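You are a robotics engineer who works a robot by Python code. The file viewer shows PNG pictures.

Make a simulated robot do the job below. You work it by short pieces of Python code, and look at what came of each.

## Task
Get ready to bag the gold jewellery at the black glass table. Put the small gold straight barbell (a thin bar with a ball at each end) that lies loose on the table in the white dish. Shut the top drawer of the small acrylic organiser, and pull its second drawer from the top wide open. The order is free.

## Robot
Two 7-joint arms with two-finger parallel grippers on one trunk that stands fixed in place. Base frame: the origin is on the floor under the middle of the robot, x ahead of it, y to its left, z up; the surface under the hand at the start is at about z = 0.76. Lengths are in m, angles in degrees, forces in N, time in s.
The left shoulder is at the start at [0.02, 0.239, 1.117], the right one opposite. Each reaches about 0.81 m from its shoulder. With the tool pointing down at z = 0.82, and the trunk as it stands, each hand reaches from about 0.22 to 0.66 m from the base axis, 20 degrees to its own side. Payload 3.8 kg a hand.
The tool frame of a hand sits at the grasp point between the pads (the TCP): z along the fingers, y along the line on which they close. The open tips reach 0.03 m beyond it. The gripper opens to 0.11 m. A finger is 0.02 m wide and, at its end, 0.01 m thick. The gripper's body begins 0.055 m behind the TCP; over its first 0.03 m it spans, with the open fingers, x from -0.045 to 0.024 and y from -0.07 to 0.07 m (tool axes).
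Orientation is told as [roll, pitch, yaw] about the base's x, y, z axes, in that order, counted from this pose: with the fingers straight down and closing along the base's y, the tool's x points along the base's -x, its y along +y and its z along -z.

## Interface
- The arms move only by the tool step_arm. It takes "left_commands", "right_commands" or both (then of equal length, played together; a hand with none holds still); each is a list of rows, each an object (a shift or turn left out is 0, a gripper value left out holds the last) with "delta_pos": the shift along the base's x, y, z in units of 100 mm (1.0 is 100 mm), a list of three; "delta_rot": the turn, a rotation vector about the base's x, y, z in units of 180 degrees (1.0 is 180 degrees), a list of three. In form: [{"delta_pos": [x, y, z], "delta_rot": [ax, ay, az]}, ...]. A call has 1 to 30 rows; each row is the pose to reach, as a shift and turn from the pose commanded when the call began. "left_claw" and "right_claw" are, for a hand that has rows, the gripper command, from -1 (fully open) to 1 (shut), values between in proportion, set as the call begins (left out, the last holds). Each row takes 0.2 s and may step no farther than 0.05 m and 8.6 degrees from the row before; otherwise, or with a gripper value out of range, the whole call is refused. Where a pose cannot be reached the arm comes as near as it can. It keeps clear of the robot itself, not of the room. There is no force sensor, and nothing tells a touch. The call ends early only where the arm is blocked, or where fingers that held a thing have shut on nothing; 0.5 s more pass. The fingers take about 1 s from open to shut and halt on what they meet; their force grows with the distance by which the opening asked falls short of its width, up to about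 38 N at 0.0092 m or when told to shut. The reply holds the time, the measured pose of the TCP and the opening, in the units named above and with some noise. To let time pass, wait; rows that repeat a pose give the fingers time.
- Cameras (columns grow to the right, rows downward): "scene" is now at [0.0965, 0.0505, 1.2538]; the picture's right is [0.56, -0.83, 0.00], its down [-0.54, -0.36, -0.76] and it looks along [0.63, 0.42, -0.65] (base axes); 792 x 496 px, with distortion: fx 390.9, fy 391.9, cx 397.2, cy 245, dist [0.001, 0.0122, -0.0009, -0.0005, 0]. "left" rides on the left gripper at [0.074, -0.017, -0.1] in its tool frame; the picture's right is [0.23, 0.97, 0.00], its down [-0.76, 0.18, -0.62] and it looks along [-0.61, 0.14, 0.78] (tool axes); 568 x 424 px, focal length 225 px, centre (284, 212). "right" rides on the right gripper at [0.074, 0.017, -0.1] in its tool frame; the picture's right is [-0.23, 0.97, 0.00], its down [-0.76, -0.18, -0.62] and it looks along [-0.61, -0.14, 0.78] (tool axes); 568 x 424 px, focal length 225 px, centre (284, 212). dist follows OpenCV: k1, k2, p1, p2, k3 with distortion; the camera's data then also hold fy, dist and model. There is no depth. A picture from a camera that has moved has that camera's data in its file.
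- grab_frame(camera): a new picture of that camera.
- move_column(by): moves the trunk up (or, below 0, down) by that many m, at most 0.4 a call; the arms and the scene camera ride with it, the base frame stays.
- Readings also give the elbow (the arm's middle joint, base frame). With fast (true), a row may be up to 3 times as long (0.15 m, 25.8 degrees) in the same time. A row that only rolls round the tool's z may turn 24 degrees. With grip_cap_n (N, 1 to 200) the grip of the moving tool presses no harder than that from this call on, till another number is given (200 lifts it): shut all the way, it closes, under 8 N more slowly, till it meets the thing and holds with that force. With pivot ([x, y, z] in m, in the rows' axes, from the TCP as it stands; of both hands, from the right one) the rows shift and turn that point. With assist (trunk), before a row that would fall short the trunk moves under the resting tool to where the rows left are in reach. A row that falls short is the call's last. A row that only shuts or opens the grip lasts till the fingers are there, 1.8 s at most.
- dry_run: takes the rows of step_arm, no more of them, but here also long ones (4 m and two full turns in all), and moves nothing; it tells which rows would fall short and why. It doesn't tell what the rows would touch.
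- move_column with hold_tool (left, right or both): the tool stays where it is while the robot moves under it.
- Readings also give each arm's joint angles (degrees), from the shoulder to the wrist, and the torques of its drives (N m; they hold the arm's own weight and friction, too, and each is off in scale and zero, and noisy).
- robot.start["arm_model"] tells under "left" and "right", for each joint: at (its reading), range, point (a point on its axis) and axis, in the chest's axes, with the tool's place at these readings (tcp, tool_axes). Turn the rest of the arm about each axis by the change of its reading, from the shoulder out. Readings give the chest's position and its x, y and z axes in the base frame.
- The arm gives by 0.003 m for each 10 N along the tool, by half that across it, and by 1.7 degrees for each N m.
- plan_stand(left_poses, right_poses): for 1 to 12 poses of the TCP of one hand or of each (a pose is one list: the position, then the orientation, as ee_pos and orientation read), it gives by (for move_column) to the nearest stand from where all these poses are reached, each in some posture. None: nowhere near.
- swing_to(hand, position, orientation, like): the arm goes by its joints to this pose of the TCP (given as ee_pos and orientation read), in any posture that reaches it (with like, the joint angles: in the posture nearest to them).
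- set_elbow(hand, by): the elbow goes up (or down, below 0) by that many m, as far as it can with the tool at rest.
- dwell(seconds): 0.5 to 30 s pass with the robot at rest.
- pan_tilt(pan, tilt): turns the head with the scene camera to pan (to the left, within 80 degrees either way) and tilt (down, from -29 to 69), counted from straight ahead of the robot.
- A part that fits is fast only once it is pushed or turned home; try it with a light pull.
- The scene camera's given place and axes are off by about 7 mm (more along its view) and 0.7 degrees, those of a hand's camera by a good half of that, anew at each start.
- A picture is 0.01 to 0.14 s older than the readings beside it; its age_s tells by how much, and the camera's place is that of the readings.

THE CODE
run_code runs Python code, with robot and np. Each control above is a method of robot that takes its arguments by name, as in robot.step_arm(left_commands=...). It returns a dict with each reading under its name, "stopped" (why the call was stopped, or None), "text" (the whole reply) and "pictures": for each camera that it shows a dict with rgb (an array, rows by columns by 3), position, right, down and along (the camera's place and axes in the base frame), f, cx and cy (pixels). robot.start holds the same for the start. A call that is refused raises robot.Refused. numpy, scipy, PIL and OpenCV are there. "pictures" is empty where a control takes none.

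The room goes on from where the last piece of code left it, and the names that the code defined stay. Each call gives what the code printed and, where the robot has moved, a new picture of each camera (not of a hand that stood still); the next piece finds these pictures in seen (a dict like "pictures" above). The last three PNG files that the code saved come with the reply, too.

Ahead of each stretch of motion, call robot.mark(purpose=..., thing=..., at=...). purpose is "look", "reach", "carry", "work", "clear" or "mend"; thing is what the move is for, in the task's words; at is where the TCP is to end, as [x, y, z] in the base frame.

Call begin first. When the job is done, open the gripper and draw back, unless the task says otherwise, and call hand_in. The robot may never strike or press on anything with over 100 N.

Request:
begin()

```text
The code runs in /workdir/runs/start0.
time_s: 0.0
left_ee_pos: [0.2739, 0.3525, 1.1339]
left_orientation: [0.0, -0.1, 0.1]
left_width: 0.1101
left_joint angles: [4.5, 115.4, 23.9, 123.3, -53.0, 97.4, -139.7]
left_joint torques: [6.32, 11.66, 4.64, -2.97, -0.05, -0.04, -0.06]
left_elbow: [0.0358, 0.5259, 1.2678]
right_ee_pos: [0.4153, 0.0742, 1.0793]
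right_orientation: [0.0, 0.0, -0.1]
right_width: 0.11
right_joint angles: [100.9, -1.6, -75.8, 75.5, -82.6, 105.9, -100.5]
right_joint torques: [21.44, 1.6, 6.85, -0.43, 0.19, -0.14, 0.05]
right_elbow: [0.3326, -0.1984, 1.1837]
trunk travel left (down, up): [-0.213, 0.357]
chest position: [-0.0005, -0.0007, 1.1169]
chest axes: [[1.0, -0.0002, 0.0], [0.0002, 1.0, 0.0], [0.0, 0.0, 1.0]]
head pan, tilt: [33.8, 40.6]
at 0 s; pictures: scene, right, left
```

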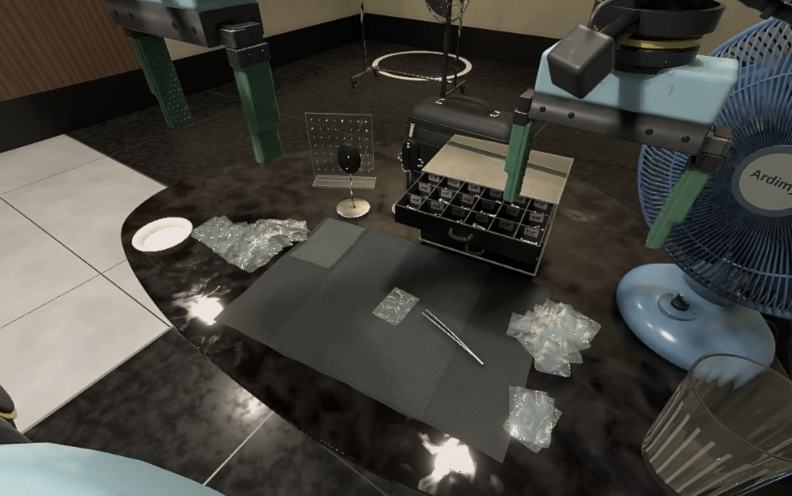

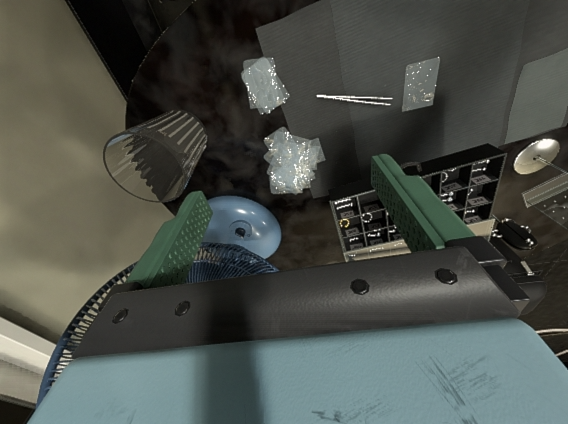

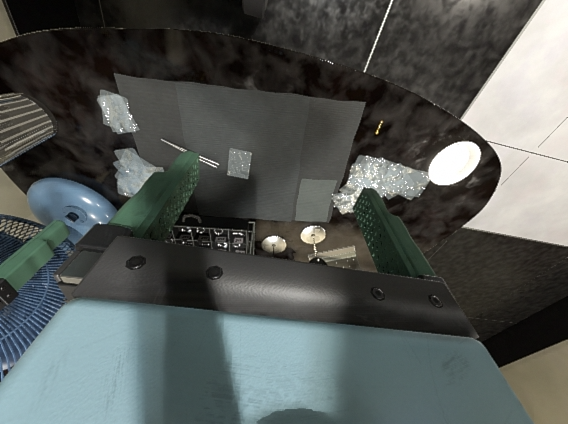

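```python
from PIL import Image
import cv2, os
print(robot.start.keys())
P=robot.start['pictures']
for k,p in P.items():
    print(k,{a:(b if a!='rgb' else b.shape) for a,b in p.items()})
print(robot.start['arm_model'])
def crop(p,box,s,name):
    im=Image.fromarray(np.asarray(p['rgb']).astype(np.uint8)).crop(box)
    im=im.resize((int(im.width*s),int(im.height*s)),Image.BICUBIC); im.save(name)
crop(P['scene'],(370,90,610,300),5,'a.png')
crop(P['scene'],(110,180,350,350),5,'b.png')
crop(P['left'],(330,90,510,230),6,'c.png')
```

```text
dict_keys(['stopped', 'text', 'time_s', 'left_ee_pos', 'left_orientation', 'left_width', 'left_joint angles', 'left_joint torques', 'left_elbow', 'right_ee_pos', 'right_orientation', 'right_width', 'right_joint angles', 'right_joint torques', 'right_elbow', 'trunk travel left (down, up)', 'chest position', 'chest axes', 'head pan, tilt', 'pictures', 'arm_model'])
scene {'position': array([0.0965, 0.0505, 1.2538]), 'right': array([ 0.5555, -0.8315,  0.    ]), 'down': array([-0.5411, -0.3615, -0.7593]), 'along': array([ 0.6314,  0.4218, -0.6507]), 'f': 390.9, 'cx': 397.2, 'cy': 245.0, 'fy': 391.9, 'dist': array([ 0.001 ,  0.0122, -0.0009, -0.0005,  0.    ]), 'model': 'radial', 'age_s': 0.036, 'rgb': (496, 792, 3)}
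right {'position': array([0.3424, 0.0918, 1.1826]), 'right': array([ 2.280e-01,  9.736e-01, -3.000e-04]), 'down': array([ 0.7606, -0.1779,  0.6244]), 'along': array([ 0.6079, -0.1426, -0.7811]), 'f': 224.7, 'cx': 284.0, 'cy': 212.0, 'age_s': 0.048, 'rgb': (424, 568, 3)}
left {'position': array([0.2006, 0.3355, 1.2338]), 'right': array([-2.277e-01,  9.737e-01,  3.000e-04]), 'down': array([0.7612, 0.1778, 0.6237]), 'along': array([ 0.6072,  0.1422, -0.7816]), 'f': 224.7, 'cx': 284.0, 'cy': 212.0, 'age_s': 0.045, 'rgb': (424, 568, 3)}
{'left': {'at': [4.48, 115.43, 23.9, 123.32, -52.97, 97.41, -139.65], 'range': [[-66.0, 170.0], [-23.0, 147.0], [-147.0, 147.0], [2.0, 144.0], [-164.0, 164.0], [-115.0, 115.0], [-172.0, 172.0]], 'point': [[0.02, 0.1698, 0.0], [0.02, 0.2388, 0.0], [0.0168, 0.3262, 0.0414], [0.0353, 0.5248, 0.1509], [0.1208, 0.4832, 0.1809], [0.2739, 0.3534, 0.2071], [0.2739, 0.3534, 0.1521]], 'axis': [[0.0, -1.0, 0.0], [0.9969, 0.0, 0.0781], [0.0335, -0.9031, -0.4281], [0.4684, 0.3926, -0.7915], [-0.7561, 0.6415, -0.1293], [0.6469, 0.7626, 0.0002], [-0.0004, 0.0001, 1.0]], 'slides': [False, False, False, False, False, False, False], 'tcp': [0.2739, 0.3534, 0.0171], 'tool_axes': [[-1.0, -0.0007, -0.0004], [-0.0007, 1.0, -0.0001], [0.0004, -0.0001, -1.0]]}, 'right': {'at': [100.88, -1.58, -75.85, 75.5, -82.6, 105.95, -100.49], 'range': [[-66.0, 170.0], [-23.0, 147.0], [-147.0, 147.0], [2.0, 144.0], [-164.0, 164.0], [-115.0, 115.0], [-172.0, 172.0]], 'point': [[0.02, -0.1698, 0.0], [0.02, -0.2388, 0.0], [0.1149, -0.2361, 0.0183], [0.3343, -0.2013, 0.0678], [0.3797, -0.1176, 0.0976], [0.4153, 0.0737, 0.1533], [0.4153, 0.0737, 0.0983]], 'axis': [[0.0, -1.0, 0.0], [0.1888, 0.0, -0.982], [0.9816, 0.0275, 0.1887], [-0.1764, -0.2445, 0.9535], [0.1757, 0.9453, 0.2749], [-0.9832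, 0.1827, 0.0001], [-0.0001, 0.0002, -1.0]], 'slides': [False, False, False, False, False, False, False], 'tcp': [0.4153, 0.0737, -0.0367], 'tool_axes': [[-1.0, 0.0007, 0.0001], [0.0007, 1.0, 0.0002], [-0.0001, 0.0002, -1.0]]}}
at 0 s; pictures: a.png, b.png, c.png
```

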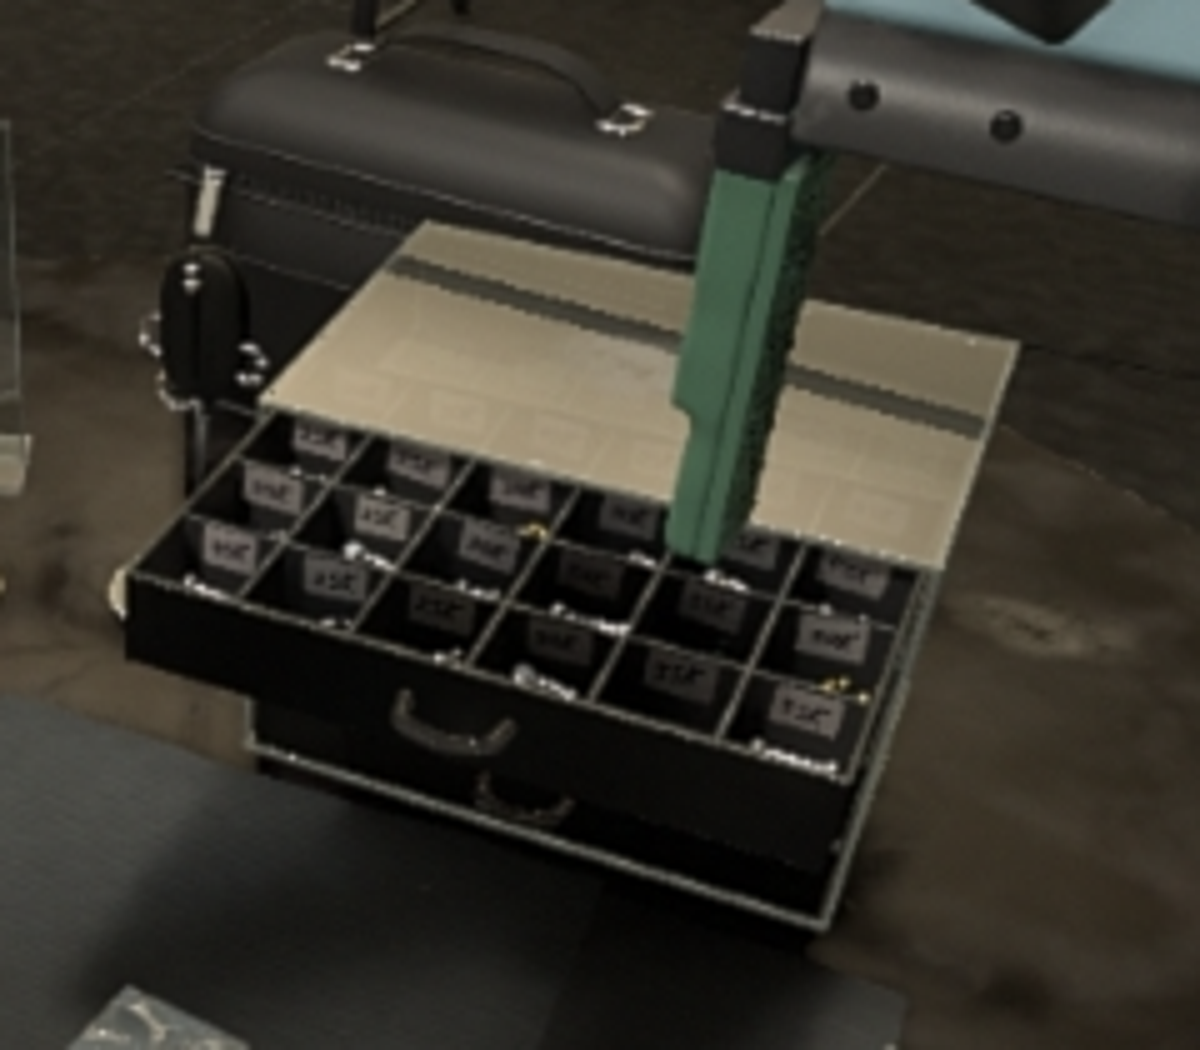

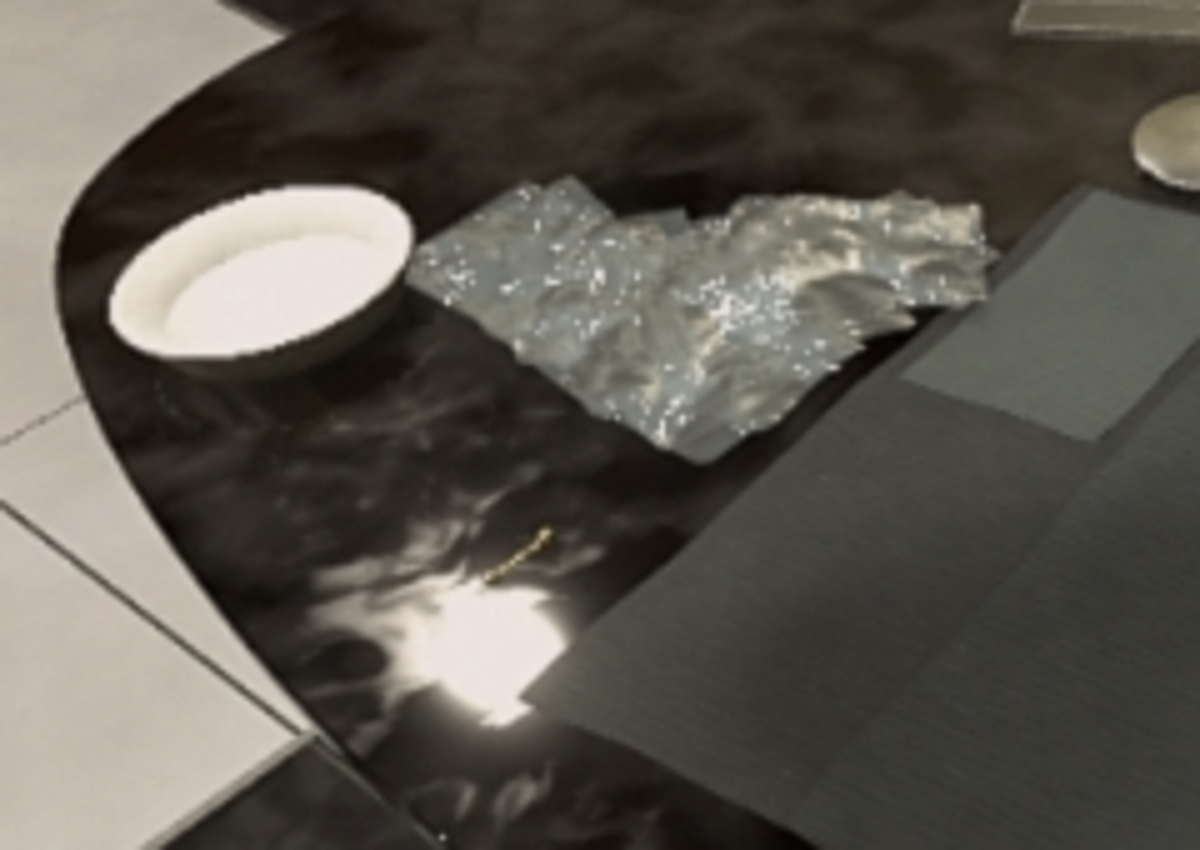

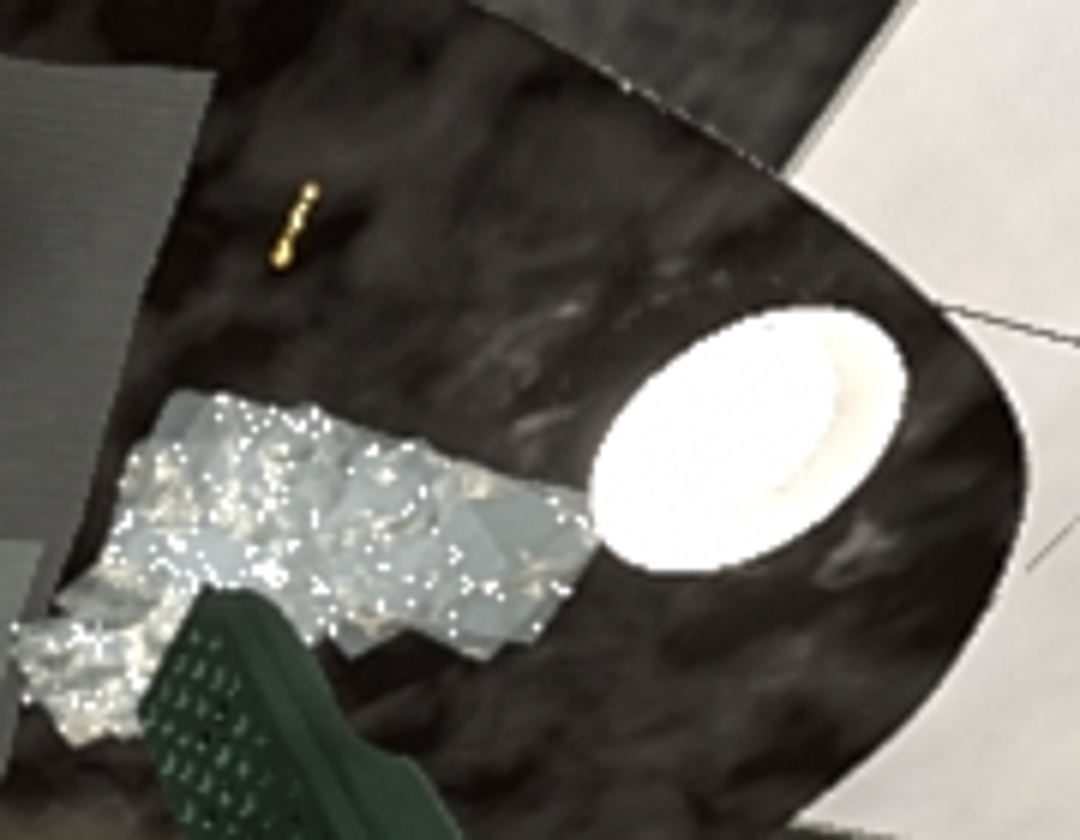

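```python
def ray(p,u,v):
    fy=p.get('fy',p['f'])
    if 'dist' in p:
        K=np.array([[p['f'],0,p['cx']],[0,fy,p['cy']],[0,0,1.]])
        x,y=cv2.undistortPoints(np.array([[[u,v]]],float),K,np.array(p['dist']))[0,0]
    else:
        x,y=(u-p['cx'])/p['f'],(v-p['cy'])/fy
    d=np.array(p['along'])+x*np.array(p['right'])+y*np.array(p['down'])
    return np.array(p['position'],float),d/np.linalg.norm(d)
def onz(p,u,v,z):
    o,d=ray(p,u,v); return o+d*(z-o[2])/d[2]
def tri(*obs):
    A=np.zeros((3,3));b=np.zeros(3);R=[]
    for p,u,v in obs:
        o,d=ray(p,u,v);M=np.eye(3)-np.outer(d,d);A+=M;b+=M@o;R.append((o,M))
    X=np.linalg.solve(A,b)
    return X,[float(np.linalg.norm(M@(X-o))) for o,M in R]
def proj(p,X):
    d=np.array(X,float)-p['position']
    c=np.array([d@p['right'],d@p['down'],d@p['along']])
    fy=p.get('fy',p['f'])
    if 'dist' in p:
        K=np.array([[p['f'],0,p['cx']],[0,fy,p['cy']],[0,0,1.]])
        return cv2.projectPoints(c[None],np.zeros(3),np.zeros(3),K,np.array(p['dist']))[0][0,0]
    return np.array([p['cx']+p['f']*c[0]/c[2],p['cy']+fy*c[1]/c[2]])
np.set_printoptions(precision=4,suppress=True)
S,L,R_=P['scene'],P['left'],P['right']
print('barbell far end',tri((S,110+546/5,180+535/5),(L,330+281/6,90+259/6)))
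print('mat corner',tri((S,110+522/5,180+697/5),(L,330+217/6,90+72/6)))
print('dish',tri((S,110+262/5,180+271/5),(L,330+748/6,90+440/6)))
print('mat corner R',tri((S,503,462),(L,115,73),(R_,257,27)))
print('tweezer',tri((S,483,364),(L,161,140),(R_,317,96)))
for z in (0.76,):
    print(onz(L,330+281/6,90+259/6,z),onz(L,330+310/6,90+190/6,z))
def cropg(p,box,s,name,gamma=1.0):
    a=np.asarray(p['rgb']).astype(float)/255
    im=Image.fromarray((a**gamma*255).astype(np.uint8)).crop(box)
    im=im.resize((int(im.width*s),int(im.height*s)),Image.BICUBIC); im.save(name)
cropg(S,(380,160,570,290),6,'a.png',0.5)
cropg(R_,(310,120,568,290),5,'b.png',0.6)
cropg(L,(150,190,380,280),5,'c.png',0.6)
```

```text
barbell far end (array([0.3157, 0.5654, 0.7581]), [0.0020431321823386923, 0.002043132182338898])
mat corner (array([0.2669, 0.5178, 0.7526]), [0.0006879194482368697, 0.0006879194482367007])
dish (array([0.3357, 0.7593, 0.7734]), [0.0002609304081849698, 0.00026093040818488903])
mat corner R (array([0.3256, 0.0504, 0.7529]), [0.0035540834850106007, 0.00312720503897717, 0.004156327537579795])
tweezer (array([0.4339, 0.1236, 0.7596]), [0.005949302889436234, 0.004262434145691109, 0.005135821971700366])
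[0.3172 0.5639 0.76  ] [0.2934 0.5622 0.76  ]
at 0 s; pictures: a.png, b.png, c.png
```

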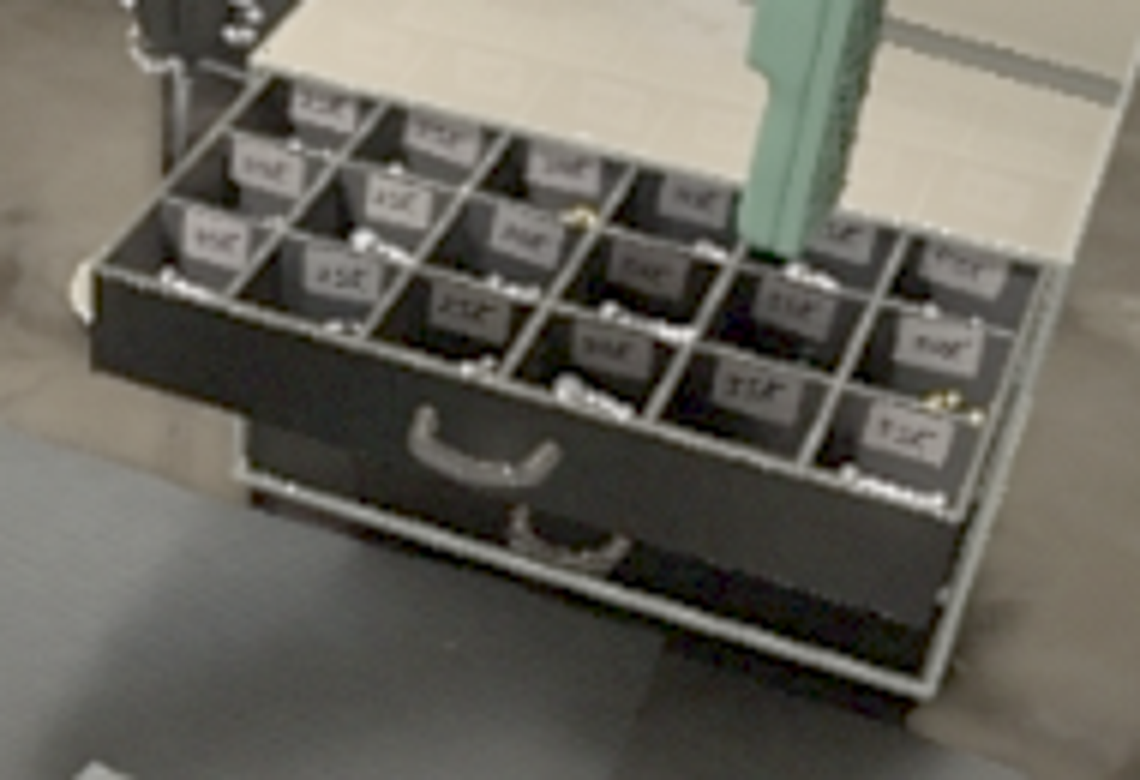

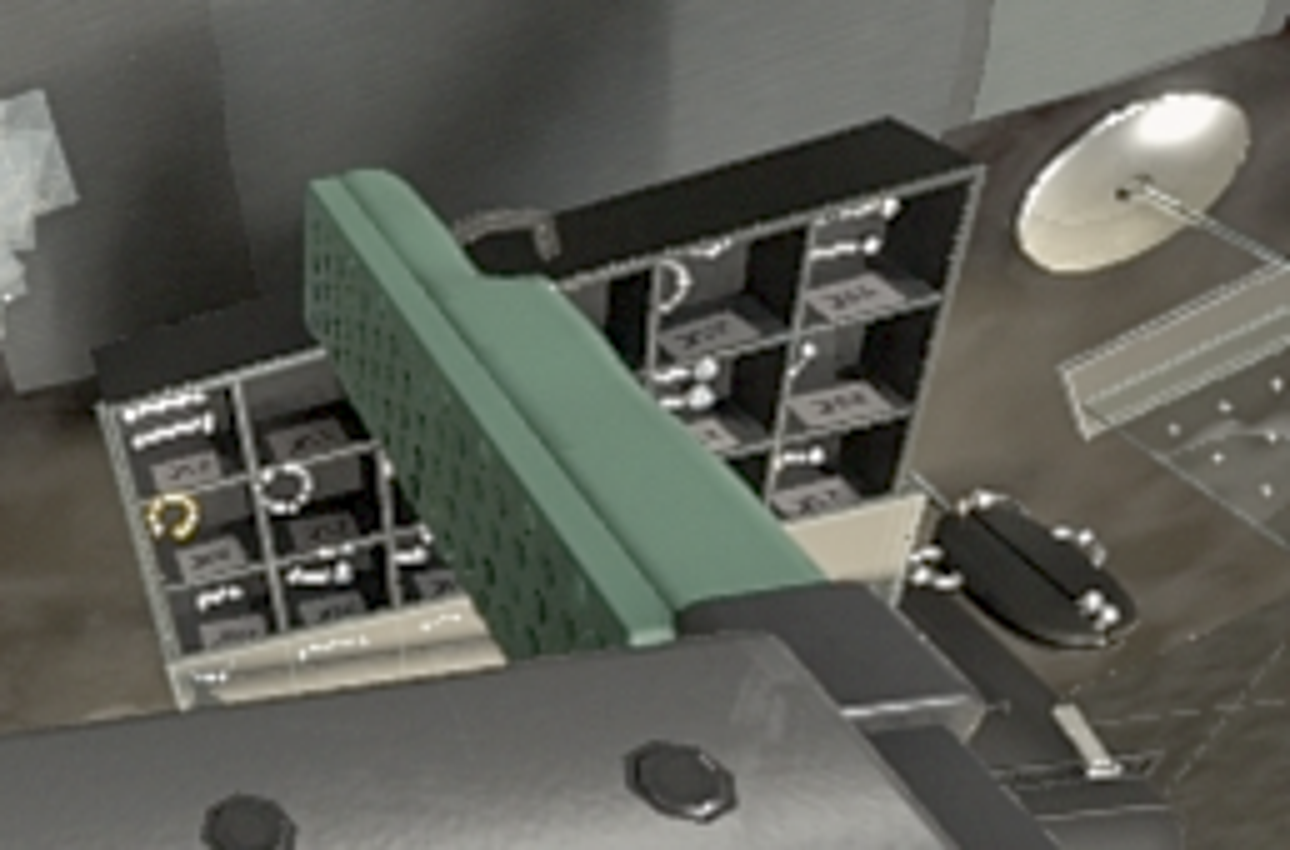

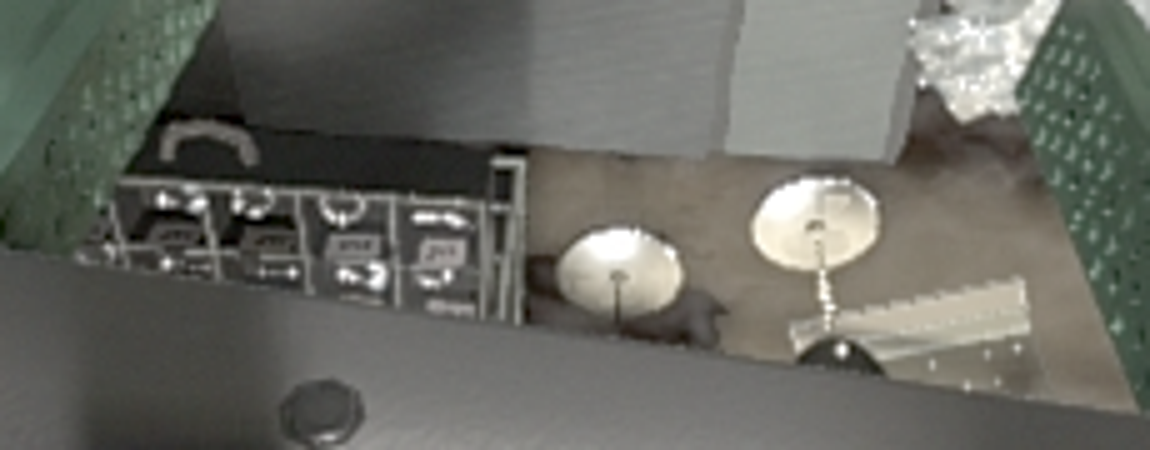

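```python
s=lambda u,v:(S,380+u/6-0.5,160+v/6-0.5)
r=lambda u,v:(R_,310+u/5-0.5,120+v/5-0.5)
l=lambda u,v:(L,150+u/5-0.5,190+v/5-0.5)
print('drawer front top left',tri(s(97,268),r(980,168),l(486,204)))
print('  s,r',tri(s(97,268),r(980,168)))
print('drawer front bottom left',tri(s(92,368),r(890,116)))
print('drawer front top right',tri(s(955,518),r(103,408)))
print('drawer front bottom right',tri(s(935,620),r(92,350)))
print('case top front left',tri(s(252,62),r(924,495)))
print('case top front right',tri(s(1070,262),r(170,668)))
print('handle left root',tri(s(428,412),r(548,252),l(250,162)))
print('handle right root',tri(s(552,448),l(167,158)))
print('handle mid',tri(s(475,475),r(500,215),l(210,128)))
print('case bottom front left',tri(s(240,472),l(523,160)))
for z in(0.755,0.76):
  print('case bot',onz(*s(240,472),z),onz(*s(930,692),z))
for z in (0.85,0.86,0.87):
  print('top',[onz(S,370+u/5,90+v/5,z) for u,v in [(260,400),(943,567),(1018,343),(428,222)]])
```

```text
drawer front top left (array([0.5189, 0.3351, 0.9077]), [0.0048805556399231275, 0.007398017142181796, 0.002748890999216462])
  s,r (array([0.5317, 0.3473, 0.8953]), [0.005253623038489928, 0.005253623038489804])
drawer front bottom left (array([0.5328, 0.3498, 0.8589]), [0.004572493636449504, 0.004572493636449328])
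drawer front top right (array([0.5713, 0.1176, 0.8815]), [0.0014329011283110752, 0.0014329011283111598])
drawer front bottom right (array([0.57  , 0.1169, 0.8495]), [0.0007261457324755459, 0.000726145732475639])
case top front left (array([0.6562, 0.3732, 0.8923]), [0.006490293756588092, 0.006490293756587904])
case top front right (array([0.7387, 0.133 , 0.855 ]), [0.0006078821896545143, 0.0006078821896544742])
handle left root (array([0.5291, 0.2404, 0.8941]), [0.004732879941168216, 0.006128522905986115, 0.0025575872636467547])
handle right root (array([0.5295, 0.2071, 0.8944]), [0.0024640975276726275, 0.0024640975276725902])
handle mid (array([0.5161, 0.224 , 0.892 ]), [0.005866524359372774, 0.007394990132600371, 0.0019541321257223877])
case bottom front left (array([0.6239, 0.3484, 0.7551]), [0.0008915315212470457, 0.0008915315212470822])
case bot [0.6227 0.3484 0.755 ] [0.6493 0.1224 0.755 ]
case bot [0.6175 0.3454 0.76  ] [0.6438 0.1216 0.76  ]
top [array([0.7117, 0.4006, 0.85  ]), array([0.7466, 0.1332, 0.85  ]), array([0.9322, 0.156 , 0.85  ]), array([0.8983, 0.42  , 0.85  ])]
top [array([0.6965, 0.3919, 0.86  ]), array([0.7305, 0.1312, 0.86  ]), array([0.9115, 0.1534, 0.86  ]), array([0.8784, 0.4109, 0.86  ])]
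top [array([0.6813, 0.3832, 0.87  ]), array([0.7144, 0.1291, 0.87  ]), array([0.8908, 0.1508, 0.87  ]), array([0.8586, 0.4017, 0.87  ])]
at 0 s; pictures: none, as the robot has not moved
```

```python
from scipy.spatial.transform import Rotation as Rot
def avg(cam,n=8):
    fr=[robot.grab_frame(camera=cam) for i in range(n)]
    ps=[f['pictures'][cam] for f in fr]
    p=dict(ps[-1]); p['rgb']=np.mean([np.asarray(q['rgb'],float) for q in ps],0)
    for k in('position','right','down','along'): p[k]=np.mean([q[k] for q in ps],0)
    p['fr']=fr[-1]
    return p
f=robot.grab_frame(camera='left'); print(f.keys()); print(f['text'])
S0=avg('scene');L0=avg('left');R0=avg('right')
print(S0['position'],L0['position'],R0['position'])
cropg(S0,(380,160,570,290),6,'a.png',0.5)
cropg(S0,(0,0,792,496),2,'b.png',0.7)
cropg(L0,(0,0,568,424),2.5,'c.png',0.7)
print(robot.plan_stand(left_poses=[[0.305,0.565,0.787,0,0,0],[0.336,0.759,0.80,0,0,0],[0.61,0.235,0.87,0,-55,7],[0.47,0.22,0.84,0,-55,7]])['text'])
print(robot.dry_run(left_commands=[{'delta_pos':[0.31,2.12,-2.6]},{'delta_pos':[0.31,2.12,-3.47]},{'delta_pos':[0.31,2.12,-2.9]},{'delta_pos':[0.62,4.06,-2.9]},{'delta_pos':[0.62,4.06,-3.35]}])['text'])
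```

```text
dict_keys(['stopped', 'text', 'taken', 'pictures'])
taken
[0.0965 0.0505 1.2538] [0.2006 0.3355 1.2338] [0.3424 0.0918 1.1826]
by: None
left hand would fall short: row 1, 2, 3, 4, 5 (row 1: joint 7 at its end (1 is at the shoulder); short by 0.013 m and 1.0 degrees; another posture of the arm reaches the last pose; with assist the robot looks for a place from which the rows are in reach)
at 0 s; pictures: scene, a.png, b.png, c.png
```

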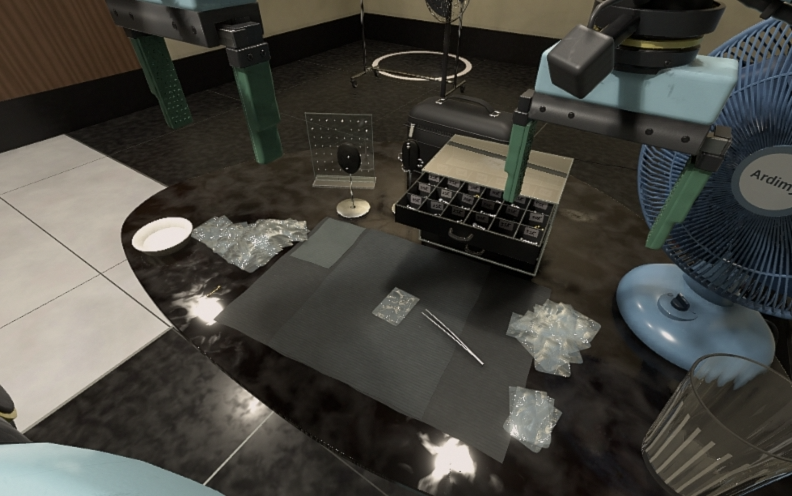

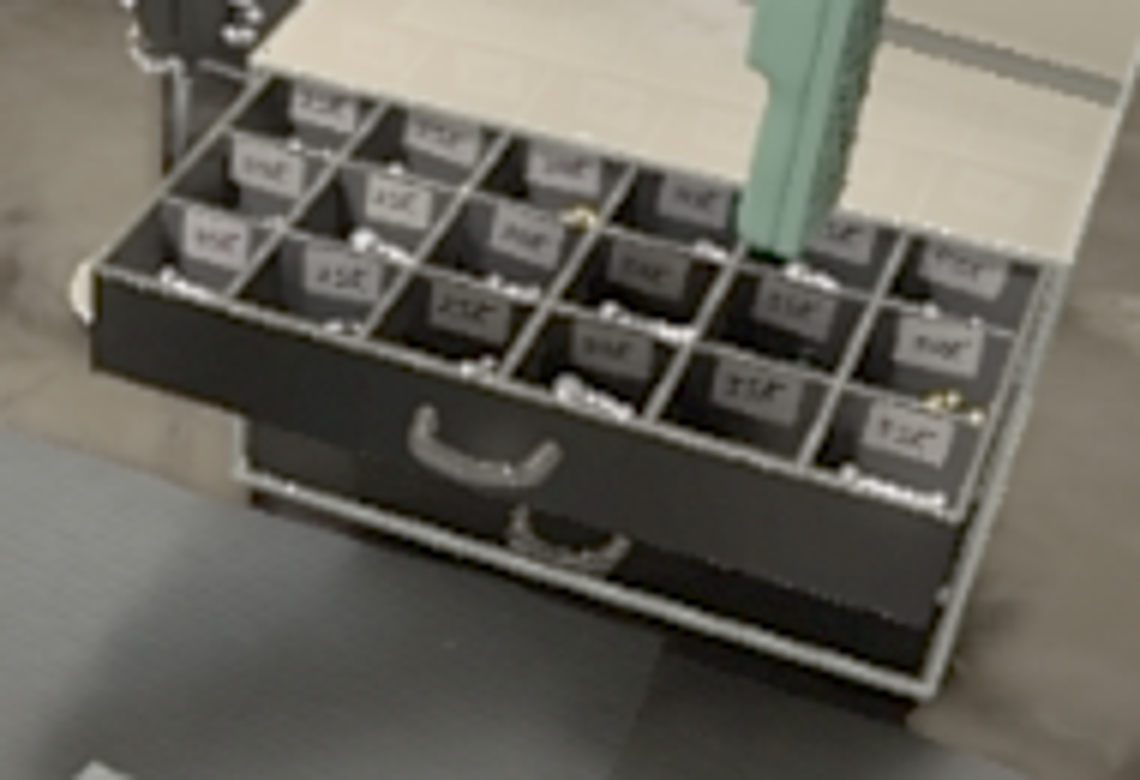

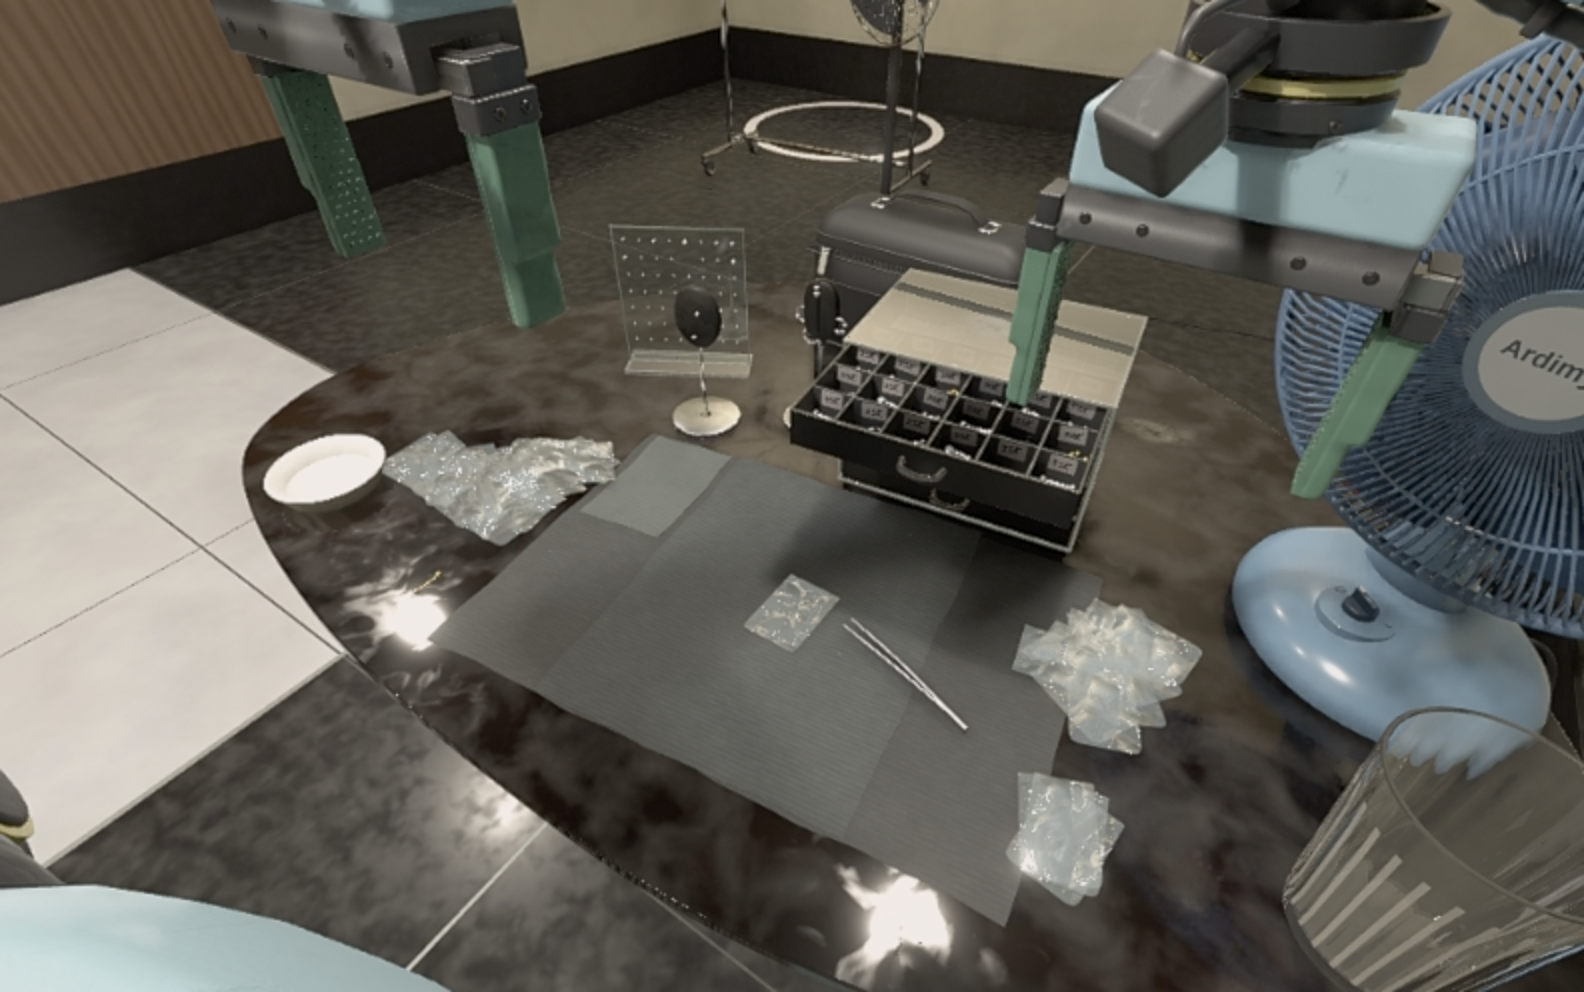

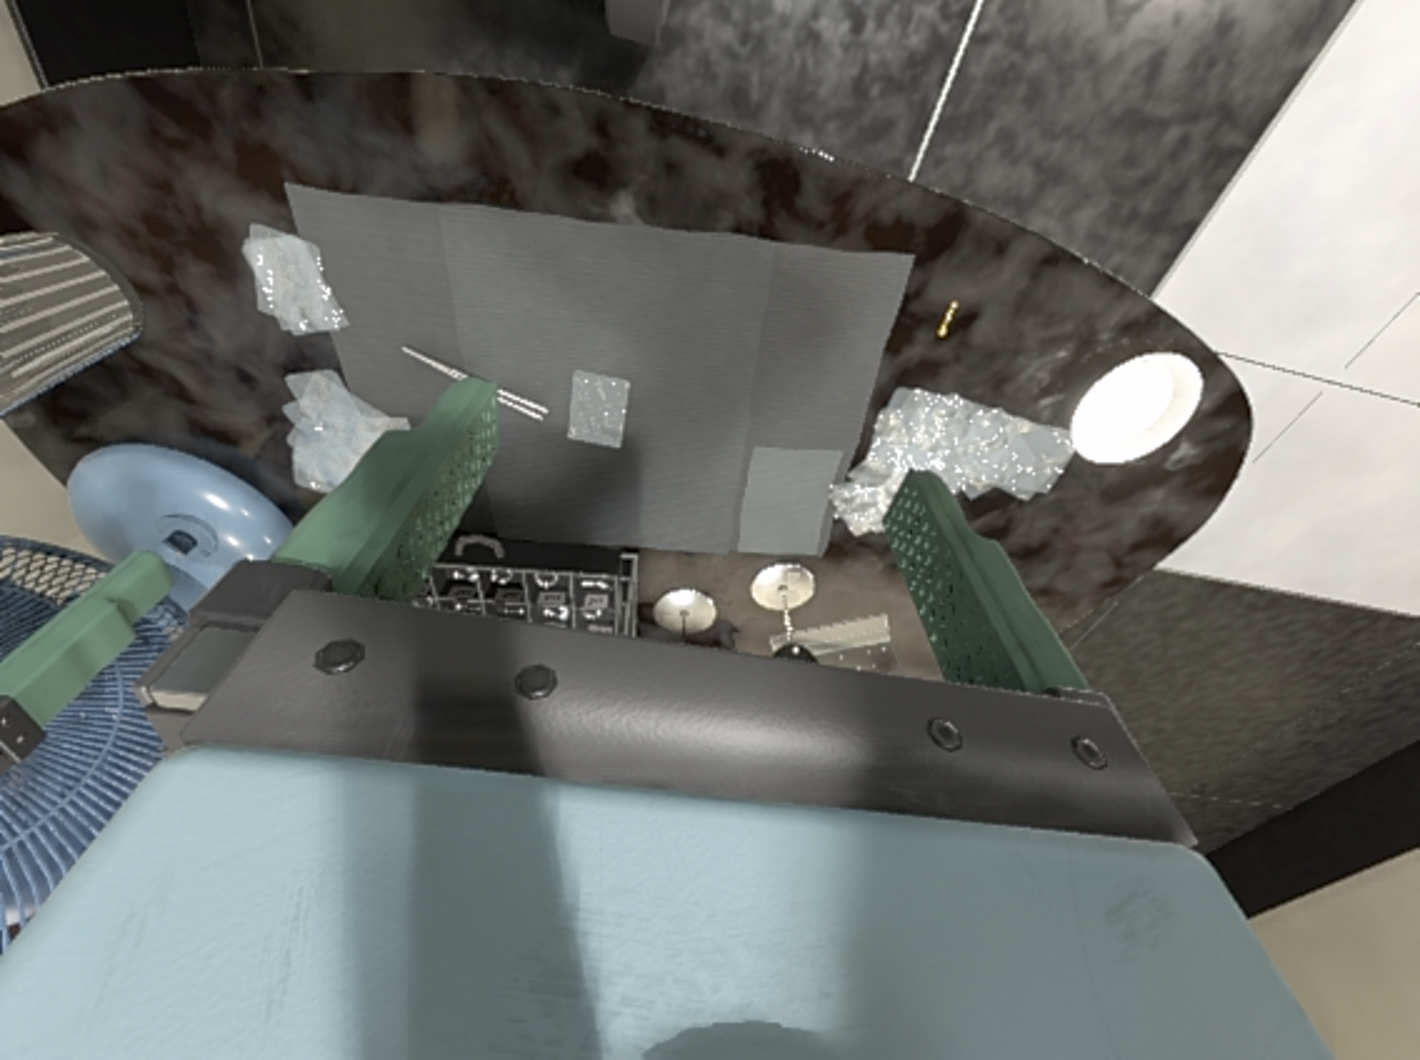

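```python
from scipy.optimize import least_squares
AM=robot.start['arm_model']
R_DOWN=np.diag([-1.,1,-1])
def Rof(rpy): return Rot.from_euler('xyz',rpy,degrees=True).as_matrix()@R_DOWN
def rpyof(R): return Rot.from_matrix(R@R_DOWN.T).as_euler('xyz',degrees=True)
def fk(h,q,chest=np.array([0,0,1.1169])):
    m=AM[h];T=np.eye(4);pts=[]
    for i in range(7):
        a=np.array(m['axis'][i]);a/=np.linalg.norm(a);p=np.array(m['point'][i])
        pts.append((T@np.r_[p,1])[:3]+chest)
        Rr=Rot.from_rotvec(a*np.radians(q[i]-m['at'][i])).as_matrix()
        Ti=np.eye(4);Ti[:3,:3]=Rr;Ti[:3,3]=p-Rr@p;T=T@Ti
    return (T@np.r_[m['tcp'],1])[:3]+chest,T[:3,:3]@np.array(m['tool_axes']).T,pts
def ik(h,pos,R,q0,chest=np.array([0,0,1.1169]),w=1e-4):
    rg=np.array(AM[h]['range'])
    def f(q):
        p,Rq,_=fk(h,q,chest)
        return np.r_[(p-pos)*10,Rot.from_matrix(Rq@R.T).as_rotvec(),w*(q-q0)]
    s_=least_squares(f,np.clip(q0,rg[:,0]+1,rg[:,1]-1),bounds=(rg[:,0],rg[:,1]))
    return s_.x.round(0),round(np.linalg.norm(s_.fun[:3])/10,4),fk(h,s_.x,chest)[2][3]
q0=np.array(AM['left']['at'])
for nm,pos,rpy in [('bar0',[.305,.565,.787],[0,0,4]),('bar90',[.305,.565,.787],[0,0,94]),('bar180',[.305,.565,.787],[0,0,184]),
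   ('dish90',[.336,.759,.80],[0,0,94]),('dish180',[.336,.759,.80],[0,0,184]),
   ('top camlow',[.61,.235,.87],[0,-55,7]),('out camlow',[.47,.22,.84],[0,-55,7]),
   ('top camup',[.61,.235,.87],[0,55,187]),('2nd camup',[.61,.235,.84],[0,55,187]),('out camup',[.47,.22,.84],[0,55,187]),('2nd camup70',[.61,.235,.84],[0,70,187]),('out camup70',[.47,.22,.84],[0,70,187])]:
    qs=q0.copy(); qs[6]+=rpy[2]*0.9
    print(nm,ik('left',np.array(pos),Rof(rpy),qs), robot.plan_stand(left_poses=[pos+rpy])['text'])
q0r=np.array(AM['right']['at'])
for nm,pos,rpy in [('top camlow',[.61,.235,.87],[0,-55,7]),('out camlow',[.47,.22,.84],[0,-55,7]),('push',[.62,.16,.88],[0,-45,7]),('push',[.62,.16,.88],[0,-45,30]),('top camup',[.61,.235,.87],[0,55,187])]:
    print('R',nm,ik('right',np.array(pos),Rof(rpy),q0r), robot.plan_stand(right_poses=[pos+rpy])['text'])
```

```text
bar0 (array([ -16.,   98.,  -18.,   97.,  -85.,   55., -171.]), np.float64(0.0), array([0.0578, 0.5591, 1.1451])) by: 0.0
bar90 (array([-17.,  98., -18.,  97., -85.,  55., -81.]), np.float64(0.0), array([0.0579, 0.559 , 1.1454])) by: 0.0
bar180 (array([-17.,  98., -18.,  97., -85.,  55.,   9.]), np.float64(0.0), array([0.0581, 0.559 , 1.1458])) by: 0.0
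dish90 (array([  55.,   62.,  -33.,   18., -118.,   83., -136.]), np.float64(0.0001), array([0.1677, 0.517 , 1.042 ])) by: None
dish180 (array([  54.,   62.,  -33.,   19., -118.,   83.,  -46.]), np.float64(0.0001), array([0.1674, 0.5171, 1.0418])) by: None
top camlow (array([ -66.,  147.,   23.,   92.,  -40.,  -15., -172.]), np.float64(0.0139), array([0.2838, 0.4046, 1.2046])) by: 0.0
out camlow (array([ -62.,  147.,   10.,  120.,  -34.,  -42., -172.]), np.float64(0.0121), array([0.274 , 0.4102, 1.2213])) by: 0.0
top camup (array([-66., 147.,  32.,  99.,  24., -32., -58.]), np.float64(0.0212), array([0.285 , 0.4013, 1.2074])) by: 0.0
2nd camup (array([ -66.,  147.,   28.,   99., -161.,   26.,  127.]), np.float64(0.0368), array([0.2846, 0.4026, 1.2062])) by: 0.0
out camup (array([-66., 147.,  27., 125.,  13., -58., -43.]), np.float64(0.0085), array([0.2843, 0.4032, 1.2057])) by: 0.0
2nd camup70 (array([  21.,  -23.,   25.,   93., -164.,   36.,  -44.]), np.float64(0.003), array([0.1511, 0.1245, 0.8439])) by: 0.0
out camup70 (array([-66., 147.,  22., 127.,  -1., -63., -36.]), np.float64(0.0172), array([0.2837, 0.4051, 1.2043])) by: 0.0
R top camlow (array([  71.,  -23.,  -90.,   39., -161.,   45., -103.]), np.float64(0.0177), array([ 0.2899, -0.0857,  1.0248])) by: None
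R out camlow (array([  73.,  -23., -105.,   65., -157.,   77.,  -82.]), np.float64(0.0), array([ 0.2913, -0.0867,  1.0273])) by: -0.1
R push (array([  79.,  -23.,  -93.,   33., -137.,   56., -115.]), np.float64(0.0001), array([ 0.2993, -0.0857,  1.059 ])) by: None
R push (array([  82.,  -13., -100.,   45., -120.,   42., -136.]), np.float64(0.0), array([ 0.3249, -0.1403,  1.071 ])) by: -0.1
R top camup (array([  71.,  -23.,  -90.,   39., -161.,   45.,   77.]), np.float64(0.0177), array([ 0.2899, -0.0857,  1.0248])) by: None
at 0 s; pictures: scene
```

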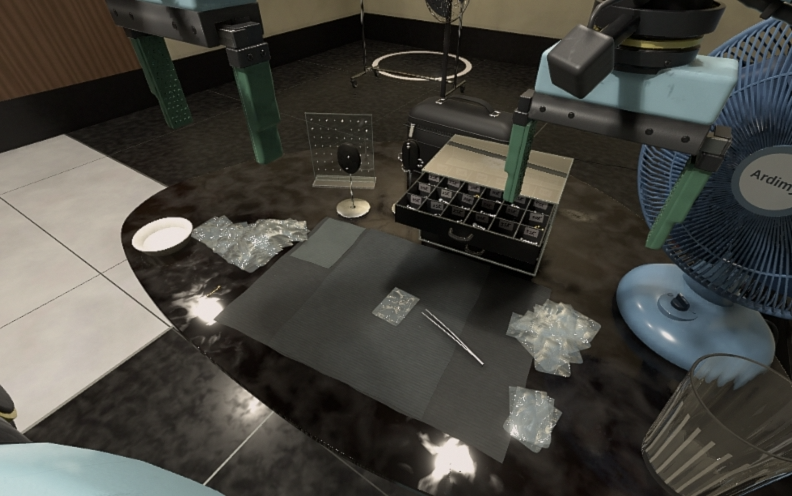

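```python
cmd={'left':[np.array([0.2739,0.3525,1.1339]),Rof([0,0,0])],'right':[np.array([0.4153,0.0742,1.0793]),Rof([0,0,0])]}
def row(h,pos,R):
    p0,R0_=cmd[h]
    return {'delta_pos':[float(x) for x in (np.array(pos)-p0)*10],'delta_rot':[float(x) for x in Rot.from_matrix(R@R0_.T).as_rotvec()/np.pi]}
def dry(h,poses):
    o=robot.dry_run(**{h+'_commands':[row(h,p,(Rof(r) if np.ndim(r)==1 else r)) for p,r in poses]}); return o
def tilt(R,dirn,deg):
    d=np.array([dirn[0],dirn[1],0.]);d/=np.linalg.norm(d)
    return Rot.from_rotvec(np.cross([0,0,-1],d)*np.radians(deg)).as_matrix()@R
A=[([.29,.46,1.0],[0,0,92]),([.305,.565,.87],[0,0,184]),([.305,.565,.787],[0,0,184]),([.305,.565,.84],[0,0,184])]
o=dry('left',A);print(o)
for t in (0,10,15,20):
    Rd=tilt(Rof([0,0,184]),(.52,.85),t)
    B=A+[([.33,.75,.84],Rd),([.33,.75,.795],Rd),([.33,.75,.84],Rd)]
    print(t,dry('left',B)['text'])
Rd=tilt(Rof([0,0,184]),(.52,.85),12)
B=A+[([.33,.75,.84],Rd),([.33,.75,.795],Rd),([.33,.75,.84],Rd)]
for pit in (35,45,55,65,75):
    C=B+[([.36,.5,.9],[0,pit/2,187]),([.45,.215,.88],[0,pit,187]),([.61,.235,.88],[0,pit,187]),([.57,.23,.84],[0,pit,187]),([.61,.235,.84],[0,pit,187]),([.46,.215,.84],[0,pit,187]),([.41,.21,.87],[0,pit,187])]
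    print(pit,dry('left',C)['text'])
def sweep(h,pos,R,n=40):
    rg=np.array(AM[h]['range']);out=[]
    rs=np.random.RandomState(0)
    for i in range(n):
        q,e,el=ik(h,np.array(pos),R,rs.uniform(rg[:,0],rg[:,1]),w=1e-5)
        if e<0.001: out.append((q,el))
    out.sort(key=lambda x:x[1][2])
    for q,el in out: print('   ',q,el)
for pos,rpy in [([.61,.235,.84],[0,55,187]),([.46,.215,.84],[0,55,187])]:
    print(pos,rpy);sweep('left',pos,Rof(rpy),25)
```

```text
{'stopped': None, 'text': 'left hand would fall short: row 2, 3, 4 (row 2: joint 7 at its end (1 is at the shoulder); short by 0.105 m and 166.0 degrees; another posture of the arm reaches the last pose; with assist the robot looks for a place from which the rows are in reach)', 'left hand would fall short': 'row 2, 3, 4 (row 2: joint 7 at its end (1 is at the shoulder); short by 0.105 m and 166.0 degrees; another posture of the arm reaches the last pose; with assist the robot looks for a place from which the rows are in reach)', 'pictures': {}}
0 left hand would fall short: row 2, 3, 4, 5, 6, 7 (row 2: joint 7 at its end (1 is at the shoulder); short by 0.105 m and 166.0 degrees; another posture of the arm reaches the last pose; with assist the robot looks for a place from which the rows are in reach)
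10 left hand would fall short: row 2, 3, 4, 5, 6, 7 (row 2: joint 7 at its end (1 is at the shoulder); short by 0.105 m and 166.0 degrees; another posture of the arm reaches the last pose; with assist the robot looks for a place from which the rows are in reach)
15 left hand would fall short: row 2, 3, 4, 5, 6, 7 (row 2: joint 7 at its end (1 is at the shoulder); short by 0.105 m and 166.0 degrees; another posture of the arm reaches the last pose; with assist the robot looks for a place from which the rows are in reach)
20 left hand would fall short: row 2, 3, 4, 5, 6, 7 (row 2: joint 7 at its end (1 is at the shoulder); short by 0.105 m and 166.0 degrees; another posture of the arm reaches the last pose; with assist the robot looks for a place from which the rows are in reach)
35 left hand would fall short: row 2, 3, 4, 5, 6, 7, 8, 9, 10, 11, 12, 13, 14 (row 2: joint 7 at its end (1 is at the shoulder); short by 0.105 m and 166.0 degrees; another posture of the arm reaches the last pose; with assist the robot looks for a place from which the rows are in reach)
45 left hand would fall short: row 2, 3, 4, 5, 6, 7, 8, 9, 10, 11, 12, 13, 14 (row 2: joint 7 at its end (1 is at the shoulder); short by 0.105 m and 166.0 degrees; another posture of the arm reaches the last pose; with assist the robot looks for a place from which the rows are in reach)
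55 left hand would fall short: row 2, 3, 4, 5, 6, 7, 8, 9, 10, 11, 12, 13, 14 (row 2: joint 7 at its end (1 is at the shoulder); short by 0.105 m and 166.0 degrees; another posture of the arm reaches the last pose; with assist the robot looks for a place from which the rows are in reach)
65 left hand would fall short: row 2, 3, 4, 5, 6, 7, 8, 9, 10, 11, 12, 13, 14 (row 2: joint 7 at its end (1 is at the shoulder); short by 0.105 m and 166.0 degrees; another posture of the arm reaches the last pose; with assist the robot looks for a place from which the rows are in reach)
75 left hand would fall short: row 2, 3, 4, 5, 6, 7, 8, 9, 10, 11, 12, 13, 14 (row 2: joint 7 at its end (1 is at the shoulder); short by 0.105 m and 166.0 degrees; another posture of the arm reaches the last pose; with assist the robot looks for a place from which the rows are in reach)
[0.61, 0.235, 0.84] [0, 55, 187]
    [  25.    7.  -11.   94.   -6.  -65. -161.] [0.1828 0.2713 0.839 ]
    [  26.   11.  -15.   94.   -4.  -65. -156.] [0.1856 0.2902 0.8435]
    [ 27. -20.  17.  94. 164.  59. -12.] [0.1823 0.1381 0.8555]
    [ 28. -23.  21.  94. -17. -58. 163.] [0.1845 0.1225 0.8635]
    [ 28. -23.  21.  94. -17. -58. 163.] [0.1845 0.1225 0.8635]
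    [ 28. -23.  21.  94. -17. -58. 163.] [0.1845 0.1225 0.8635]
    [ 28. -23.  21.  94. 163.  58. -17.] [0.1846 0.1225 0.8635]
    [  31.   22.  -28.   94.    1.  -66. -142.] [0.1978 0.3444 0.8678]
    [  36.   29.  -40.   94.    5.  -65. -132.] [0.2099 0.378  0.8947]
    [  43.   35.  -52.   94.    9.  -64. -122.] [0.2234 0.4034 0.9263]
    [  45.   36.  -54.   94.    9.  -64. -120.] [0.2262 0.4075 0.9331]
    [  49.   38.  -61.   94.   11.  -63. -115.] [0.233  0.416  0.9495]
    [  53.   39.  -67.   94.   12.  -62. -111.] [0.2395 0.4223 0.9655]
    [  64.   42.  -83.   94.   15.  -60. -100.] [0.2558 0.4312 1.0065]
    [  67.   42.  -87.   94. -164.   59.   82.] [0.2598 0.4318 1.0167]
    [  67.   42.  -87.   94. -164.   59.   82.] [0.2598 0.4318 1.0167]
    [  67.   42.  -87.   94. -164.   59.   82.] [0.2598 0.4318 1.0167]
    [  77.   41. -101.   94.   18.  -57.  -89.] [0.2729 0.4299 1.051 ]
    [  85.   39. -113.   94. -160.   55.   99.] [0.2846 0.4221 1.0823]
    [  98.   32. -133.   94.   22.  -50.  -65.] [0.3036 0.3937 1.1356]
[0.46, 0.215, 0.84] [0, 55, 187]
    [   2.    7.  -13.  126.  -12.  -75. -159.] [0.0596 0.2741 0.7975]
    [ -0. -19.   3. 126. -15. -68. 172.] [0.047  0.1347 0.8116]
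    [ -0. -23.   5. 126. -15. -67. 168.] [0.0484 0.1153 0.819 ]
    [ -0. -23.   5. 126. -15. -67. 168.] [0.0484 0.1153 0.819 ]
    [ -0. -23.   5. 126. 164.  67. -12.] [0.0485 0.1151 0.8191]
    [ -0. -23.   5. 126. 164.  67. -12.] [0.0485 0.1151 0.8191]
    [  11.   29.  -30.  126.   -7.  -79. -134.] [0.0992 0.3818 0.8375]
    [  14.   33.  -35.  126.   -6.  -80. -128.] [0.1109 0.4017 0.8523]
    [  20.   40.  -43.  126.   -4.  -80. -119.] [0.1308 0.4286 0.8792]
    [  25.   43.  -49.  126.   -2.  -81. -114.] [0.1428 0.4415 0.8964]
    [  26.   44.  -51.  126.   -2.  -81. -113.] [0.1467 0.4451 0.902 ]
    [  29.   45.  -54.  126.   -1.  -81. -110.] [0.1536 0.4511 0.9123]
    [  40.   50.  -68.  126.    1.  -81. -101.] [0.1774 0.4664 0.9489]
    [ 57.  52. -87. 126.   4. -80. -89.] [0.2067 0.4743 0.9967]
    [  68.   52. -100.  126.    6.  -79.  -82.] [0.2254 0.473  1.0288]
    [  71.   51. -103.  126.    7.  -79.  -80.] [0.2297 0.4719 1.0363]
    [ 107.   31. -147.  126. -164.   73.  135.] [0.3    0.3902 1.1761]
    [ 107.   31. -147.  126. -164.   73.  135.] [0.3    0.3902 1.1761]
at 0 s; pictures: scene
```

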